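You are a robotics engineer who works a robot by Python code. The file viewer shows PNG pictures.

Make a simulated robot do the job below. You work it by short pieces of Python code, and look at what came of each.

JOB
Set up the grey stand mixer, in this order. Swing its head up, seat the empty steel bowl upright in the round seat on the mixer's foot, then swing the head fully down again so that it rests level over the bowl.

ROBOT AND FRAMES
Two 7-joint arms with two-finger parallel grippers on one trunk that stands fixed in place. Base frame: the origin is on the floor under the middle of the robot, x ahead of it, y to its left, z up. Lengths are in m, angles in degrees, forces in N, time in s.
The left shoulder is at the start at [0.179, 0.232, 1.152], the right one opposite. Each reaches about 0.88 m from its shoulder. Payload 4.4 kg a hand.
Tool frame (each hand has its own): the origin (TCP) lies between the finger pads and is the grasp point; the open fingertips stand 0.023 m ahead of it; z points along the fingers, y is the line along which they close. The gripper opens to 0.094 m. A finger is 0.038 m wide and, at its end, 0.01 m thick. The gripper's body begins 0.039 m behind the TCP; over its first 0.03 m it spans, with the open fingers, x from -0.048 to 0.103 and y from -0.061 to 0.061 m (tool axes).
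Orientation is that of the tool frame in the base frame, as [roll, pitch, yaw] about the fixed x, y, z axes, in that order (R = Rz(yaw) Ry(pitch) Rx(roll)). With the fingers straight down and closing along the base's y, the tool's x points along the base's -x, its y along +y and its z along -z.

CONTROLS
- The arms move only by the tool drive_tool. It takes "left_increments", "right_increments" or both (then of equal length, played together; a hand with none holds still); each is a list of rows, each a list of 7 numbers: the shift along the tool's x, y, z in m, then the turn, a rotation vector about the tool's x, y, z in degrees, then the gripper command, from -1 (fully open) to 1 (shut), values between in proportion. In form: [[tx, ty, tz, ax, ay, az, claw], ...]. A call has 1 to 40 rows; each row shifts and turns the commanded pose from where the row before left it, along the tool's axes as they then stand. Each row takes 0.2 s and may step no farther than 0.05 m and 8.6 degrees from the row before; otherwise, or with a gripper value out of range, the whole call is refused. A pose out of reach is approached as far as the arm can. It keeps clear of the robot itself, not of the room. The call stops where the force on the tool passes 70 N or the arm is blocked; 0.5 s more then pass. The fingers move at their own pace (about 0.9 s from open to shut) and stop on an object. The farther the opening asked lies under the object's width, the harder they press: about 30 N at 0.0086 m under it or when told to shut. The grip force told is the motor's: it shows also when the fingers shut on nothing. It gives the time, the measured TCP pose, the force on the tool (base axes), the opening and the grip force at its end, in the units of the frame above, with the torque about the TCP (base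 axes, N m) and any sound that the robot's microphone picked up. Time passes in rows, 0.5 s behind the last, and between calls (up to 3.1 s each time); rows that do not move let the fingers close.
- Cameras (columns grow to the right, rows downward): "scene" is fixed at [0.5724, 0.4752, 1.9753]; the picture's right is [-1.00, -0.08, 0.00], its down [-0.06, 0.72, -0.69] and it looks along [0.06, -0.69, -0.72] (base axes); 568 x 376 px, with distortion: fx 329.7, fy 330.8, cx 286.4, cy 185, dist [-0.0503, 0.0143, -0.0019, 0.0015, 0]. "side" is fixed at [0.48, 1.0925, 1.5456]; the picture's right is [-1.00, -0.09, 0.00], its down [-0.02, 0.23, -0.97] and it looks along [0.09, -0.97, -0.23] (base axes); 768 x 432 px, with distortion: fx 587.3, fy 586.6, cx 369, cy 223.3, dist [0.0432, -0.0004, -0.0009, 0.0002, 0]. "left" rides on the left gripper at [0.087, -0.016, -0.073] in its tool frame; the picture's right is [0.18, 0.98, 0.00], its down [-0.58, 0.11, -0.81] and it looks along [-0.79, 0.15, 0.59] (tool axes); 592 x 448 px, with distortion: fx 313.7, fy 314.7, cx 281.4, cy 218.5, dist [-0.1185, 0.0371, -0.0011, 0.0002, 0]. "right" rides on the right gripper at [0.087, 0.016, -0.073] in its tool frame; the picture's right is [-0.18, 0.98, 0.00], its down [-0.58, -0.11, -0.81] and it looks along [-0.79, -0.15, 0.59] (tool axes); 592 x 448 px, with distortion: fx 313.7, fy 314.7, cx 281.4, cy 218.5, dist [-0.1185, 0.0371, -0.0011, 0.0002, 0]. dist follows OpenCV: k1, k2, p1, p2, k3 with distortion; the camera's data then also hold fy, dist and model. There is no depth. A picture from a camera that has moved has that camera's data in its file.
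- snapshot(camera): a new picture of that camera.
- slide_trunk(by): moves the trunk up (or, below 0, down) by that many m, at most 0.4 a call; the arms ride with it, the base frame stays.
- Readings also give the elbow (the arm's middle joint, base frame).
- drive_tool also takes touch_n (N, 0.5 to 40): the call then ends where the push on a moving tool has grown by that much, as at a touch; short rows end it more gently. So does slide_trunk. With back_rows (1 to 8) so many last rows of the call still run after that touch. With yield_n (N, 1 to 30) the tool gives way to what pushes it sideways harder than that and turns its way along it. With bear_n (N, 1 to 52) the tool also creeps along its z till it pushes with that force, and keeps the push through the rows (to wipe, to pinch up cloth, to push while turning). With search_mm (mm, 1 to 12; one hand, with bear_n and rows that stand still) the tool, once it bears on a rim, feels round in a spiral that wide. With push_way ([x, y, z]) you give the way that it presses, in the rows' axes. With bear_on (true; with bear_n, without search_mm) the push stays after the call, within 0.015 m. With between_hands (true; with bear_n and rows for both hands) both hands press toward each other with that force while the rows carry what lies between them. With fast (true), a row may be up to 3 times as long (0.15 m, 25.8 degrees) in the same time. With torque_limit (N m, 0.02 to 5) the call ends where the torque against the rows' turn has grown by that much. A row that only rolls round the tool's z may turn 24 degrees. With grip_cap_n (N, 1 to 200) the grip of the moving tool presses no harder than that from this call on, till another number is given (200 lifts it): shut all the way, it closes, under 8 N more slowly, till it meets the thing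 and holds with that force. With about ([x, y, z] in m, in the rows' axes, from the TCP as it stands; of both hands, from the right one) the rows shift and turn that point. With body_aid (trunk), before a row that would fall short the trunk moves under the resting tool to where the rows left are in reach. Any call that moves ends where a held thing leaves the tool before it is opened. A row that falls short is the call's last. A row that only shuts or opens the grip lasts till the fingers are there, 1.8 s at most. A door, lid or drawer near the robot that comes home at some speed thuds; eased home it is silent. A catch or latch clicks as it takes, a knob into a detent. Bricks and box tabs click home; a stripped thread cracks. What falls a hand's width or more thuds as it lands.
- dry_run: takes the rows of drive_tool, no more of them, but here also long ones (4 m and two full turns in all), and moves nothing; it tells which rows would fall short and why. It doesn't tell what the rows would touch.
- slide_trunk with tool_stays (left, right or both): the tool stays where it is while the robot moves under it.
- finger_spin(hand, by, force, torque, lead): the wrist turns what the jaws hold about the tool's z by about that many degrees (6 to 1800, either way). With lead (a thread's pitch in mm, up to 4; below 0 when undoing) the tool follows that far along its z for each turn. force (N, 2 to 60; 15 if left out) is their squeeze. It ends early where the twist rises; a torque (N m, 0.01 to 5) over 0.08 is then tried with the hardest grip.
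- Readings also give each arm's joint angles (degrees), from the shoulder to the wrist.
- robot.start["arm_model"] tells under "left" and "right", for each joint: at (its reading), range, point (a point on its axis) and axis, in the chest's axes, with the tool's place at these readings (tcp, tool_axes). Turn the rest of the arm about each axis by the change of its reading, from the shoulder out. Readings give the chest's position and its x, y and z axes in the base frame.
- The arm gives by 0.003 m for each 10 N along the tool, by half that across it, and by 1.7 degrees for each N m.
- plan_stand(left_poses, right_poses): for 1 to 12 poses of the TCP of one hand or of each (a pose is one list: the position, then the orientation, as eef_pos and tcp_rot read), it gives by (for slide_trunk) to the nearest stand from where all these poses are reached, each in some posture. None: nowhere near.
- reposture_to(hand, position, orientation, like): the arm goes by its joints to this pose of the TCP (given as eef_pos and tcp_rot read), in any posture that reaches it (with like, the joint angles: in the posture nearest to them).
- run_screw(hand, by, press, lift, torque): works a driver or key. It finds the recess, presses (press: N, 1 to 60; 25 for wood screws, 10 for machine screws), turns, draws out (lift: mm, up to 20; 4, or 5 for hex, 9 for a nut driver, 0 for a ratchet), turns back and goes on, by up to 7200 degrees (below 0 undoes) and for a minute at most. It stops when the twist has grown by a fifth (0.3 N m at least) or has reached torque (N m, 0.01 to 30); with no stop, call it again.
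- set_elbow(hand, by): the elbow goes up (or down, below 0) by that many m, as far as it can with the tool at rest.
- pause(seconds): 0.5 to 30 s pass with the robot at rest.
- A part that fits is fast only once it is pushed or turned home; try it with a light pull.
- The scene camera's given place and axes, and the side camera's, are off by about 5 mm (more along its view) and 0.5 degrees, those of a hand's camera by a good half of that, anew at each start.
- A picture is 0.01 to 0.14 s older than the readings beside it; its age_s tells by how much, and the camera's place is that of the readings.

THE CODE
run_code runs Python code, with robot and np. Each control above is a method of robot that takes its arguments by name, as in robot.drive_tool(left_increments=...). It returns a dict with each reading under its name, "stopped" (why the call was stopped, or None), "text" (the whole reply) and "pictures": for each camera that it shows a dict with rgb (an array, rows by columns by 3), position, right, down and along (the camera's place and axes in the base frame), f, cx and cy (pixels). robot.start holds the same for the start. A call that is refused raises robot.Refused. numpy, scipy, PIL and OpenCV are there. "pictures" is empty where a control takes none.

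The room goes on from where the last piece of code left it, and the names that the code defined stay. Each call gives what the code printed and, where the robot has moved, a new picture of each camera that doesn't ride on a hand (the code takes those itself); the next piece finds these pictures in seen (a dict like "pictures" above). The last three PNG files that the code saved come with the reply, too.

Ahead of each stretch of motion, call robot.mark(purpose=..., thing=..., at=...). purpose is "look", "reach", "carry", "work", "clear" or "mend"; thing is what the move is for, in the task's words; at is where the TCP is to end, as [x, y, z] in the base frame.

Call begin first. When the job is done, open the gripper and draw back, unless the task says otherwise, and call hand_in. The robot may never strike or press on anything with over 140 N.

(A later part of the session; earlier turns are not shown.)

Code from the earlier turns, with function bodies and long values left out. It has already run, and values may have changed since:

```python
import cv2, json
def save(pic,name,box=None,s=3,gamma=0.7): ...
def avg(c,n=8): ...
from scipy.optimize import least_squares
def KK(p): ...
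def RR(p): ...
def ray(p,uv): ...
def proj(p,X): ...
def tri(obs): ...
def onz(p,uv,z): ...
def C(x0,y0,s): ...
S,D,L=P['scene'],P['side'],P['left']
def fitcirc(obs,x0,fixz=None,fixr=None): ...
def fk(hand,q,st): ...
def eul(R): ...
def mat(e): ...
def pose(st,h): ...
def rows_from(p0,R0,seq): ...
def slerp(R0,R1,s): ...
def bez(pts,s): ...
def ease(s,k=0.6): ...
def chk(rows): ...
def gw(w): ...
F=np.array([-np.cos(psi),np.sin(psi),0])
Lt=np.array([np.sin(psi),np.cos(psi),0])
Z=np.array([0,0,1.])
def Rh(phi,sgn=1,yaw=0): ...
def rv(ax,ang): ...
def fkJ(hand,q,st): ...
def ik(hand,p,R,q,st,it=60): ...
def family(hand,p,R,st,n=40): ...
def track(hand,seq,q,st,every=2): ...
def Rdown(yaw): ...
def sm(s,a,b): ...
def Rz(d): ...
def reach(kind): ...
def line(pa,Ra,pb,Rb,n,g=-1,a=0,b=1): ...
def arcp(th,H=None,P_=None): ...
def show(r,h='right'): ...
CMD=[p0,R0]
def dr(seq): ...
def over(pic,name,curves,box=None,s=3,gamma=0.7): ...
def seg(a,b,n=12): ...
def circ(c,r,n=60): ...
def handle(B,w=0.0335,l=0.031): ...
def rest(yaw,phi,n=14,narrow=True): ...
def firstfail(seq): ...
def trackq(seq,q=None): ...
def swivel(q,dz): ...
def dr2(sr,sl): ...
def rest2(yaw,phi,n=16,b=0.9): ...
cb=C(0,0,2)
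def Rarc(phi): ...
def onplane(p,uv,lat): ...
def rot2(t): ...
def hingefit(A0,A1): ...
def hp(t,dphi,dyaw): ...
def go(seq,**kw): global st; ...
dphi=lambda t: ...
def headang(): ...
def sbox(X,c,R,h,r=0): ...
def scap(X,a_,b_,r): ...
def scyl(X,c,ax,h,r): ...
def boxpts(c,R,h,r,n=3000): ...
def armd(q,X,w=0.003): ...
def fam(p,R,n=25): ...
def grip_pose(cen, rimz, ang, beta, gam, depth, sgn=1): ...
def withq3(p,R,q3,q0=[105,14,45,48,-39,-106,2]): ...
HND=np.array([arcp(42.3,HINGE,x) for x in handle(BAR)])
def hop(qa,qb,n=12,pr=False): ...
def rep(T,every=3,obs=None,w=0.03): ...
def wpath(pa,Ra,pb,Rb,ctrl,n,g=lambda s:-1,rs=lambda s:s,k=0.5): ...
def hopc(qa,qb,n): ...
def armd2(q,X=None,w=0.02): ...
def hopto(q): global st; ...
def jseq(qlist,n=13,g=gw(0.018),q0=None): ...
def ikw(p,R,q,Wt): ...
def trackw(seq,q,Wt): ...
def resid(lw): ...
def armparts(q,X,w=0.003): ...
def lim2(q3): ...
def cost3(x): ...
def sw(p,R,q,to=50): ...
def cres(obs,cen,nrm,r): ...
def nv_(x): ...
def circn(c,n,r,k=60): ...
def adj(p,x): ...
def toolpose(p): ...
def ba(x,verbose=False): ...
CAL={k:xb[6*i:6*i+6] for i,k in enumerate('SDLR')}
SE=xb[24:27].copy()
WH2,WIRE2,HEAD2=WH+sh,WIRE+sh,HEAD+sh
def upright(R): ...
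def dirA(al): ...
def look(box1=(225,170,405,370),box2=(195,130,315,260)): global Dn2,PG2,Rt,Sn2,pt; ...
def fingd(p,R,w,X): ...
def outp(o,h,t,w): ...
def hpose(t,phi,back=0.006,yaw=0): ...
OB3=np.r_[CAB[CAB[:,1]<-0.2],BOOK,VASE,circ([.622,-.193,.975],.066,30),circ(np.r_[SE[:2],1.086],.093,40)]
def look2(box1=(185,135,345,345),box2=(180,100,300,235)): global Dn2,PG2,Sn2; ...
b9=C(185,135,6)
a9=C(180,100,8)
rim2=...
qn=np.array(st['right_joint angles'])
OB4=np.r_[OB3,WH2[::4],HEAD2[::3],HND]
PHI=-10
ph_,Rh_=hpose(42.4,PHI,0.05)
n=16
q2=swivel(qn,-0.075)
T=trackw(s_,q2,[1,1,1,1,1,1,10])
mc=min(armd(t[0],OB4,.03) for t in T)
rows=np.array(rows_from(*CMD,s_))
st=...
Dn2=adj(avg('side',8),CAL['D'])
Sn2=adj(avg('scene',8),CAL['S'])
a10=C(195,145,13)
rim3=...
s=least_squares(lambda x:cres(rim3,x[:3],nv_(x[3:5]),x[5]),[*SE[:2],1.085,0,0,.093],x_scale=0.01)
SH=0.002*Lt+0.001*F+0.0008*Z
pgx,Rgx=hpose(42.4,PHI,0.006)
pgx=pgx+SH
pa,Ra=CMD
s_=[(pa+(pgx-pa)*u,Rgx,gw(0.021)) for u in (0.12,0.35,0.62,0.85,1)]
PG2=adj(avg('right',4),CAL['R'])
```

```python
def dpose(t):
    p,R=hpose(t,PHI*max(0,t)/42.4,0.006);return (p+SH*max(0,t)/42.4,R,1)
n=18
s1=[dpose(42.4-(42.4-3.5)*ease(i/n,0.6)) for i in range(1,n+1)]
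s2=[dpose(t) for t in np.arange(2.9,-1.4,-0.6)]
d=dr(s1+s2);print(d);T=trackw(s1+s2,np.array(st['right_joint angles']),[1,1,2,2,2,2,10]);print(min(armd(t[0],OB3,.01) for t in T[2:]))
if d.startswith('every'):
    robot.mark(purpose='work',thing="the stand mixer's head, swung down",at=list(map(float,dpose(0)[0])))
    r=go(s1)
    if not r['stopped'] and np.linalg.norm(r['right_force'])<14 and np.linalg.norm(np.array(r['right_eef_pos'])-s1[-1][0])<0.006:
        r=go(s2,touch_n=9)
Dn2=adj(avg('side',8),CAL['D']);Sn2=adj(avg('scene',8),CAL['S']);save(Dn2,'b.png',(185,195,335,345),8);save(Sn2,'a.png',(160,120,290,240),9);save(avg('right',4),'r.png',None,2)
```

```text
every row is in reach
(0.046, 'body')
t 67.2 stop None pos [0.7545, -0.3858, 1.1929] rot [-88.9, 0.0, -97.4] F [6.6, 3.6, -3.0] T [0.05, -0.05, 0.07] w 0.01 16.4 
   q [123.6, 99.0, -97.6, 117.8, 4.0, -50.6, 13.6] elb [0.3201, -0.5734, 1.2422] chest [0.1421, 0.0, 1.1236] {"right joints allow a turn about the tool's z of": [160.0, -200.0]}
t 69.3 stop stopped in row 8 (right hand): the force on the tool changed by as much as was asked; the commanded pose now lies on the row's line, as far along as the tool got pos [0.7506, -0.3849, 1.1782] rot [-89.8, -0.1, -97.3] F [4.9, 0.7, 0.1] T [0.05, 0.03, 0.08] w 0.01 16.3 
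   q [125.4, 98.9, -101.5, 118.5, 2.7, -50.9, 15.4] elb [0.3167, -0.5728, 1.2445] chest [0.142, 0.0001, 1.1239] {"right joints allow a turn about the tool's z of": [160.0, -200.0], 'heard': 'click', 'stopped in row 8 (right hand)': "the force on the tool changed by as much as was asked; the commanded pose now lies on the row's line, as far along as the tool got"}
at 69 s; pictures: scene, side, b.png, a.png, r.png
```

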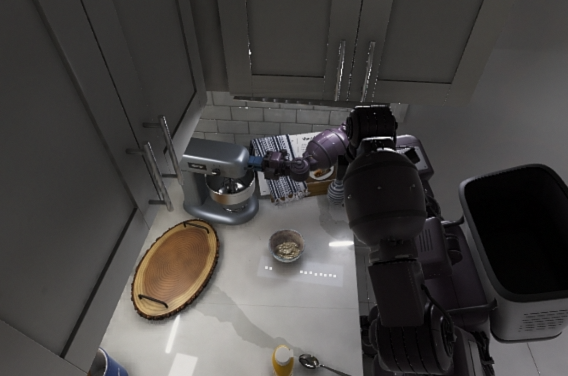

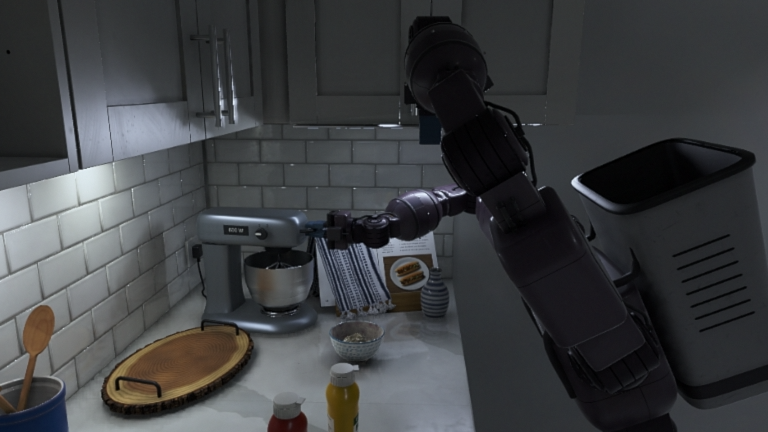

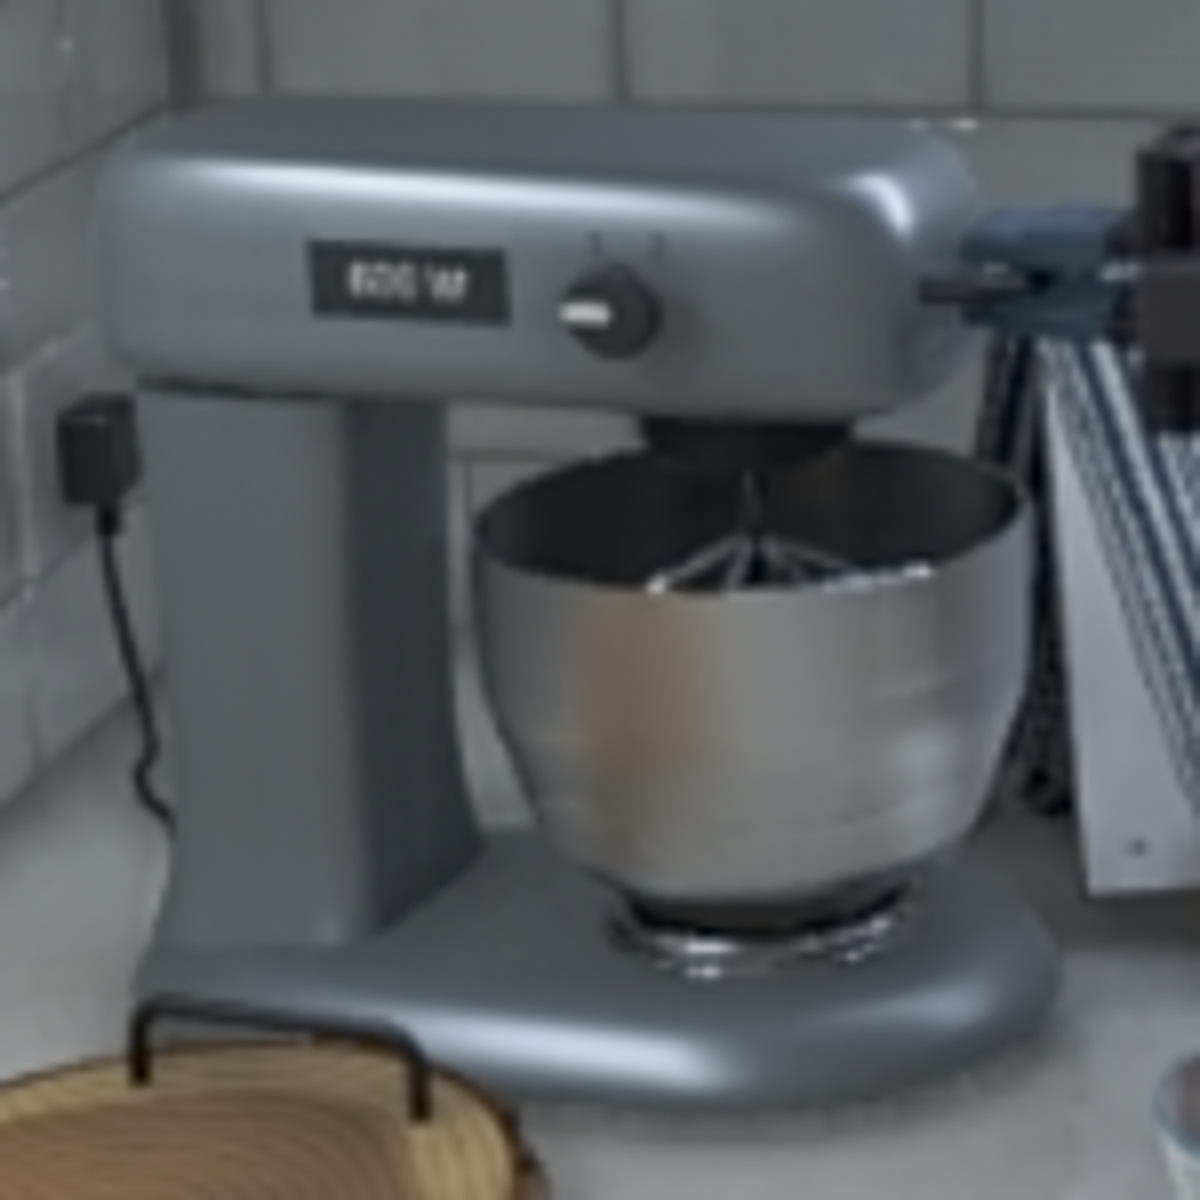

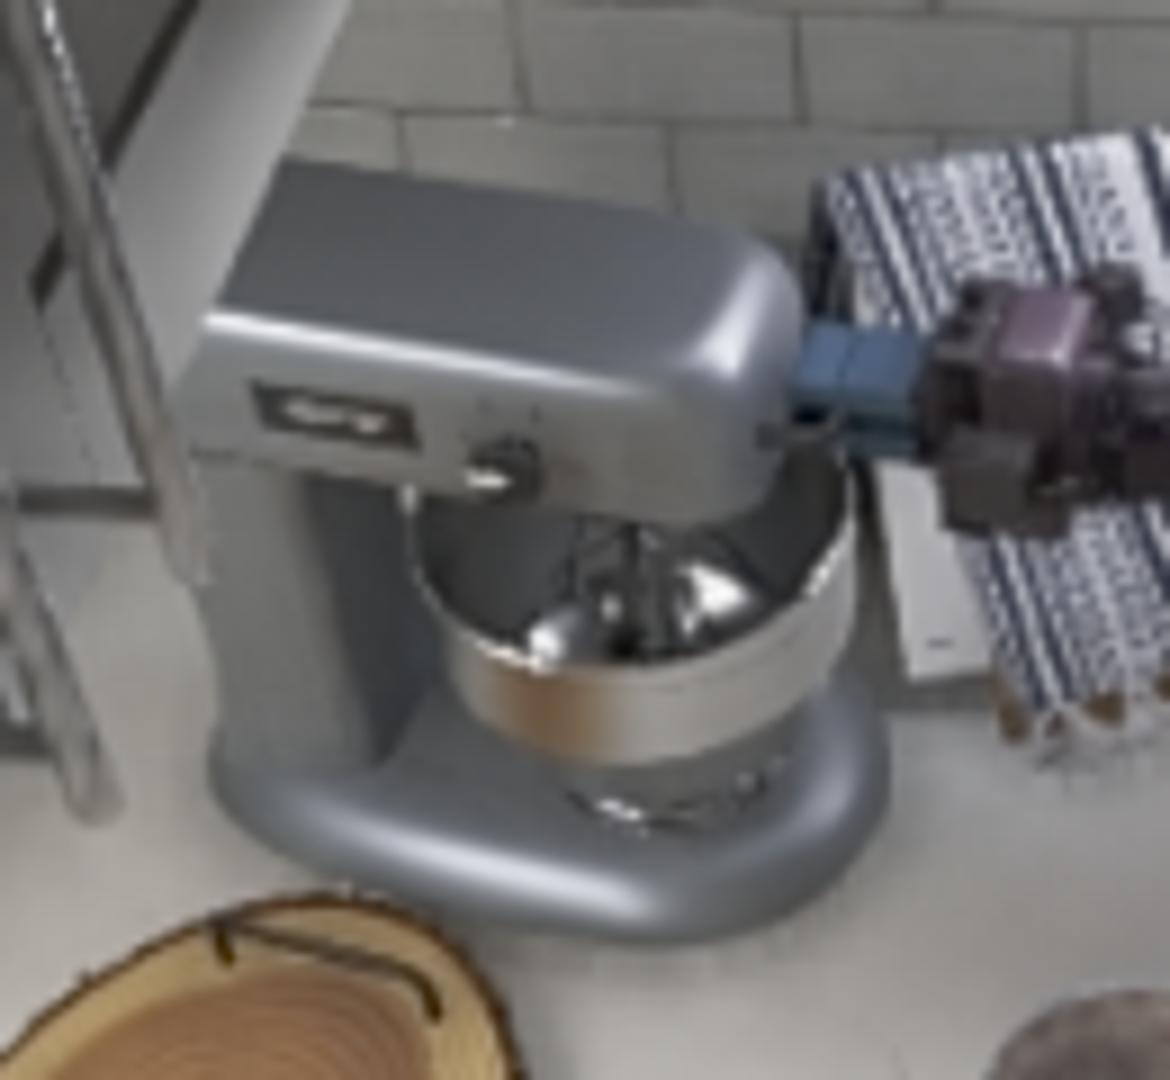

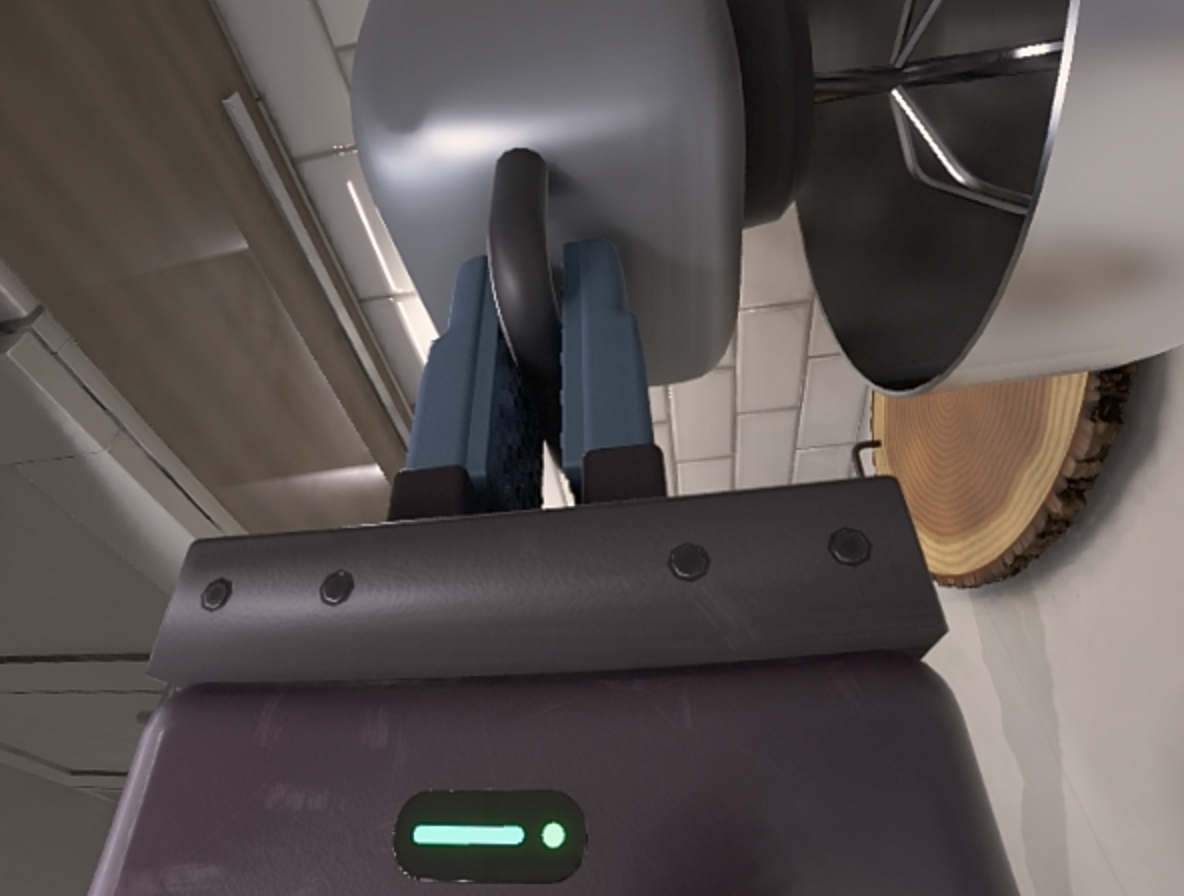

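```python
pa,Ra=CMD;pb=pa+0.125*F+0.035*Z;Rb=Rh(10,-1,0);n=8
s_=[(pa,Ra,gw(0.03))]+[(bez([pa,pa+0.07*F,pb],ease(i/n,0.8)),slerp(Ra,Rb,sm(i/n,0.25,1)),gw(0.03+0.064*min(1,i/4))) for i in range(1,n+1)]
s_=[(p,R,max(-1,g)) for p,R,g in s_]
T=trackw(s_,np.array(st['right_joint angles']),[1,1,2,2,2,2,10]);rep(T,4,OB3,0.094);d=dr(s_);print(d)
if d.startswith('every'):
    robot.mark(purpose='clear',thing="the stand mixer's head handle",at=list(map(float,pb)))
    r=go(s_)
Df=adj(avg('side',8),CAL['D']);Sf=adj(avg('scene',8),CAL['S'])
def shift(A,B,box):
    x0,y0,x1,y1=box;f=lambda p:np.float32(p['rgb'][y0:y1,x0:x1].mean(2))
    try: cc,M=cv2.findTransformECC(f(A),f(B),np.eye(2,3,dtype=np.float32),cv2.MOTION_TRANSLATION,(3,100,1e-6),None,1);return round(cc,2),M[:,2].round(2)
    except Exception as ex: return 'n/a'
for nme,bx in [('head',(218,212,300,243)),('knob',(252,224,272,242)),('vase',(418,268,452,316)),('towel',(325,255,395,315)),('tray',(100,320,255,420)),('mustard',(325,360,350,432)),('small bowl',(326,320,350,355))]: print(nme,shift(D,Df,bx))
print('small bowl',shift(S,Sf,(266,226,306,258)))
over(Df,'b.png',[circ(np.r_[SE[:2],1.085],.094,40)],(185,195,335,345),7);over(Sf,'a.png',[circ(np.r_[SE[:2],1.085],.094,40)],(160,120,290,240),8)
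over(adj(avg('right',4),CAL['R']),'r.png',[circ(np.r_[SE[:2],1.085],.0931,60)],None,2)
```

```text
4 True [ 126.  104. -100.  127.    6.  -54.   12.] tcp [ 0.71 -0.38  1.18] elb [ 0.29 -0.58  1.24] wr [ 0.55 -0.36  1.18] (0.052, 'fing')
8 True [129. 113. -92. 138.  28. -58.  -3.] tcp [ 0.63 -0.37  1.21] elb [ 0.23 -0.59  1.24] wr [ 0.47 -0.35  1.23] (0.129, 'elbow')
9 True [129. 114. -90. 138.  31. -58.  -5.] tcp [ 0.63 -0.37  1.21] elb [ 0.23 -0.6   1.24] wr [ 0.47 -0.35  1.24] (0.129, 'elbow')
every row is in reach
t 73.6 stop None pos [0.624, -0.3698, 1.2138] rot [-100.0, 0.5, -97.9] F [0.0, -0.7, -0.5] T [-0.01, -0.01, -0.01] w 0.0934 0.0 
   q [131.2, 113.9, -92.2, 138.0, 31.1, -58.7, -4.9] elb [0.224, -0.5953, 1.2361] chest [0.1404, 0.0001, 1.1226] {"right joints allow a turn about the tool's z of": [180.0, -160.0]}
head (1.0, array([-0.  , -0.01], dtype=float32))
knob (1.0, array([ 0.03, -0.03], dtype=float32))
vase (0.99, array([ 0.04, -0.  ], dtype=float32))
towel (0.99, array([-0.  ,  0.02], dtype=float32))
tray (0.99, array([0.02, 0.02], dtype=float32))
mustard (0.88, array([-0.35, -0.25], dtype=float32))
small bowl (0.98, array([-0.04, -0.18], dtype=float32))
small bowl (0.97, array([-0.18,  0.08], dtype=float32))
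at 74 s; pictures: scene, side, b.png, a.png, r.png
```

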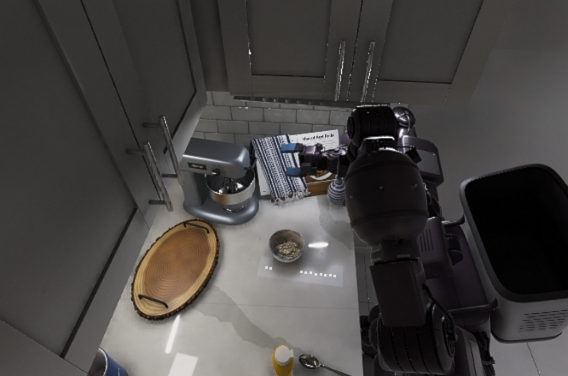

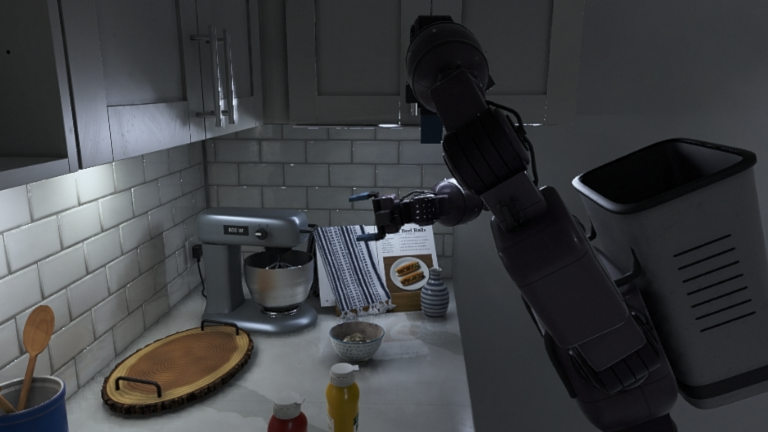

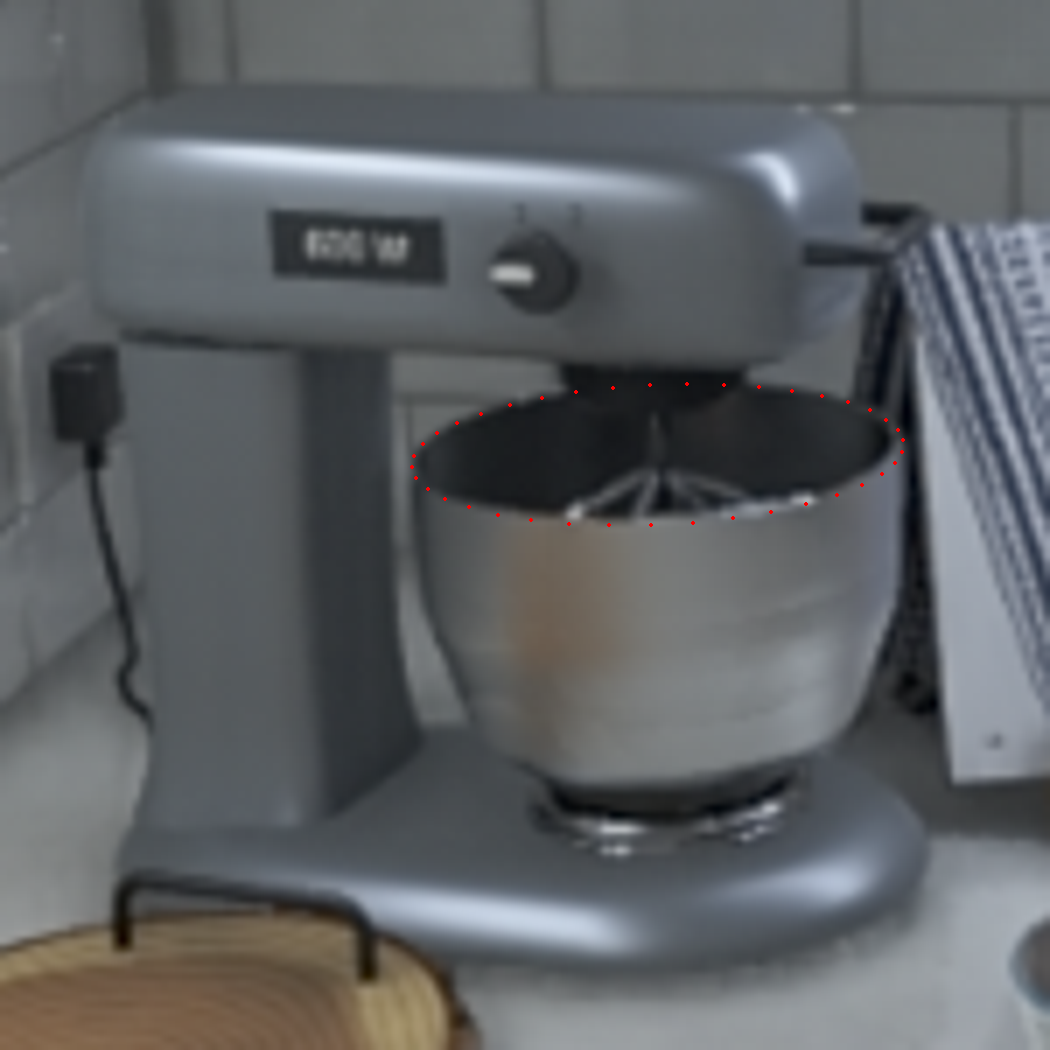

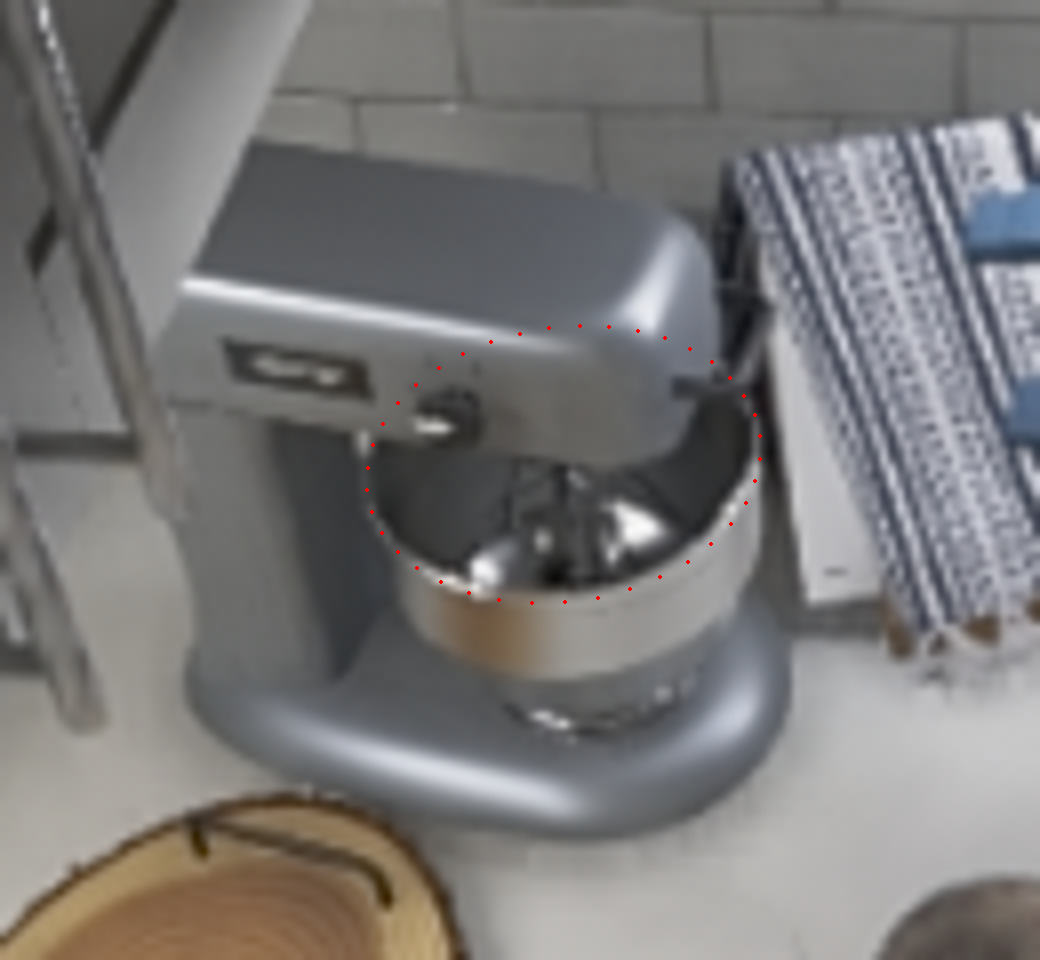

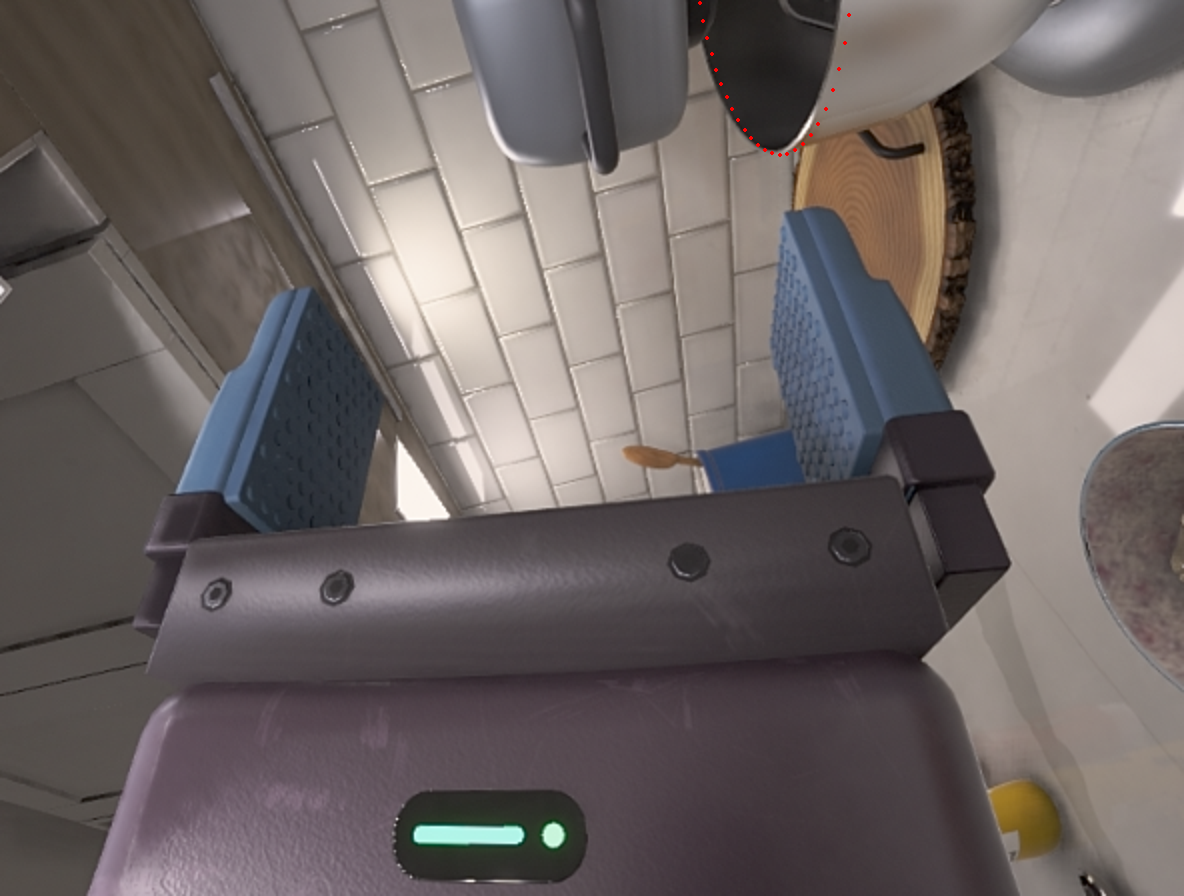

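Request:
hand_in()

```text
Handed in.
```

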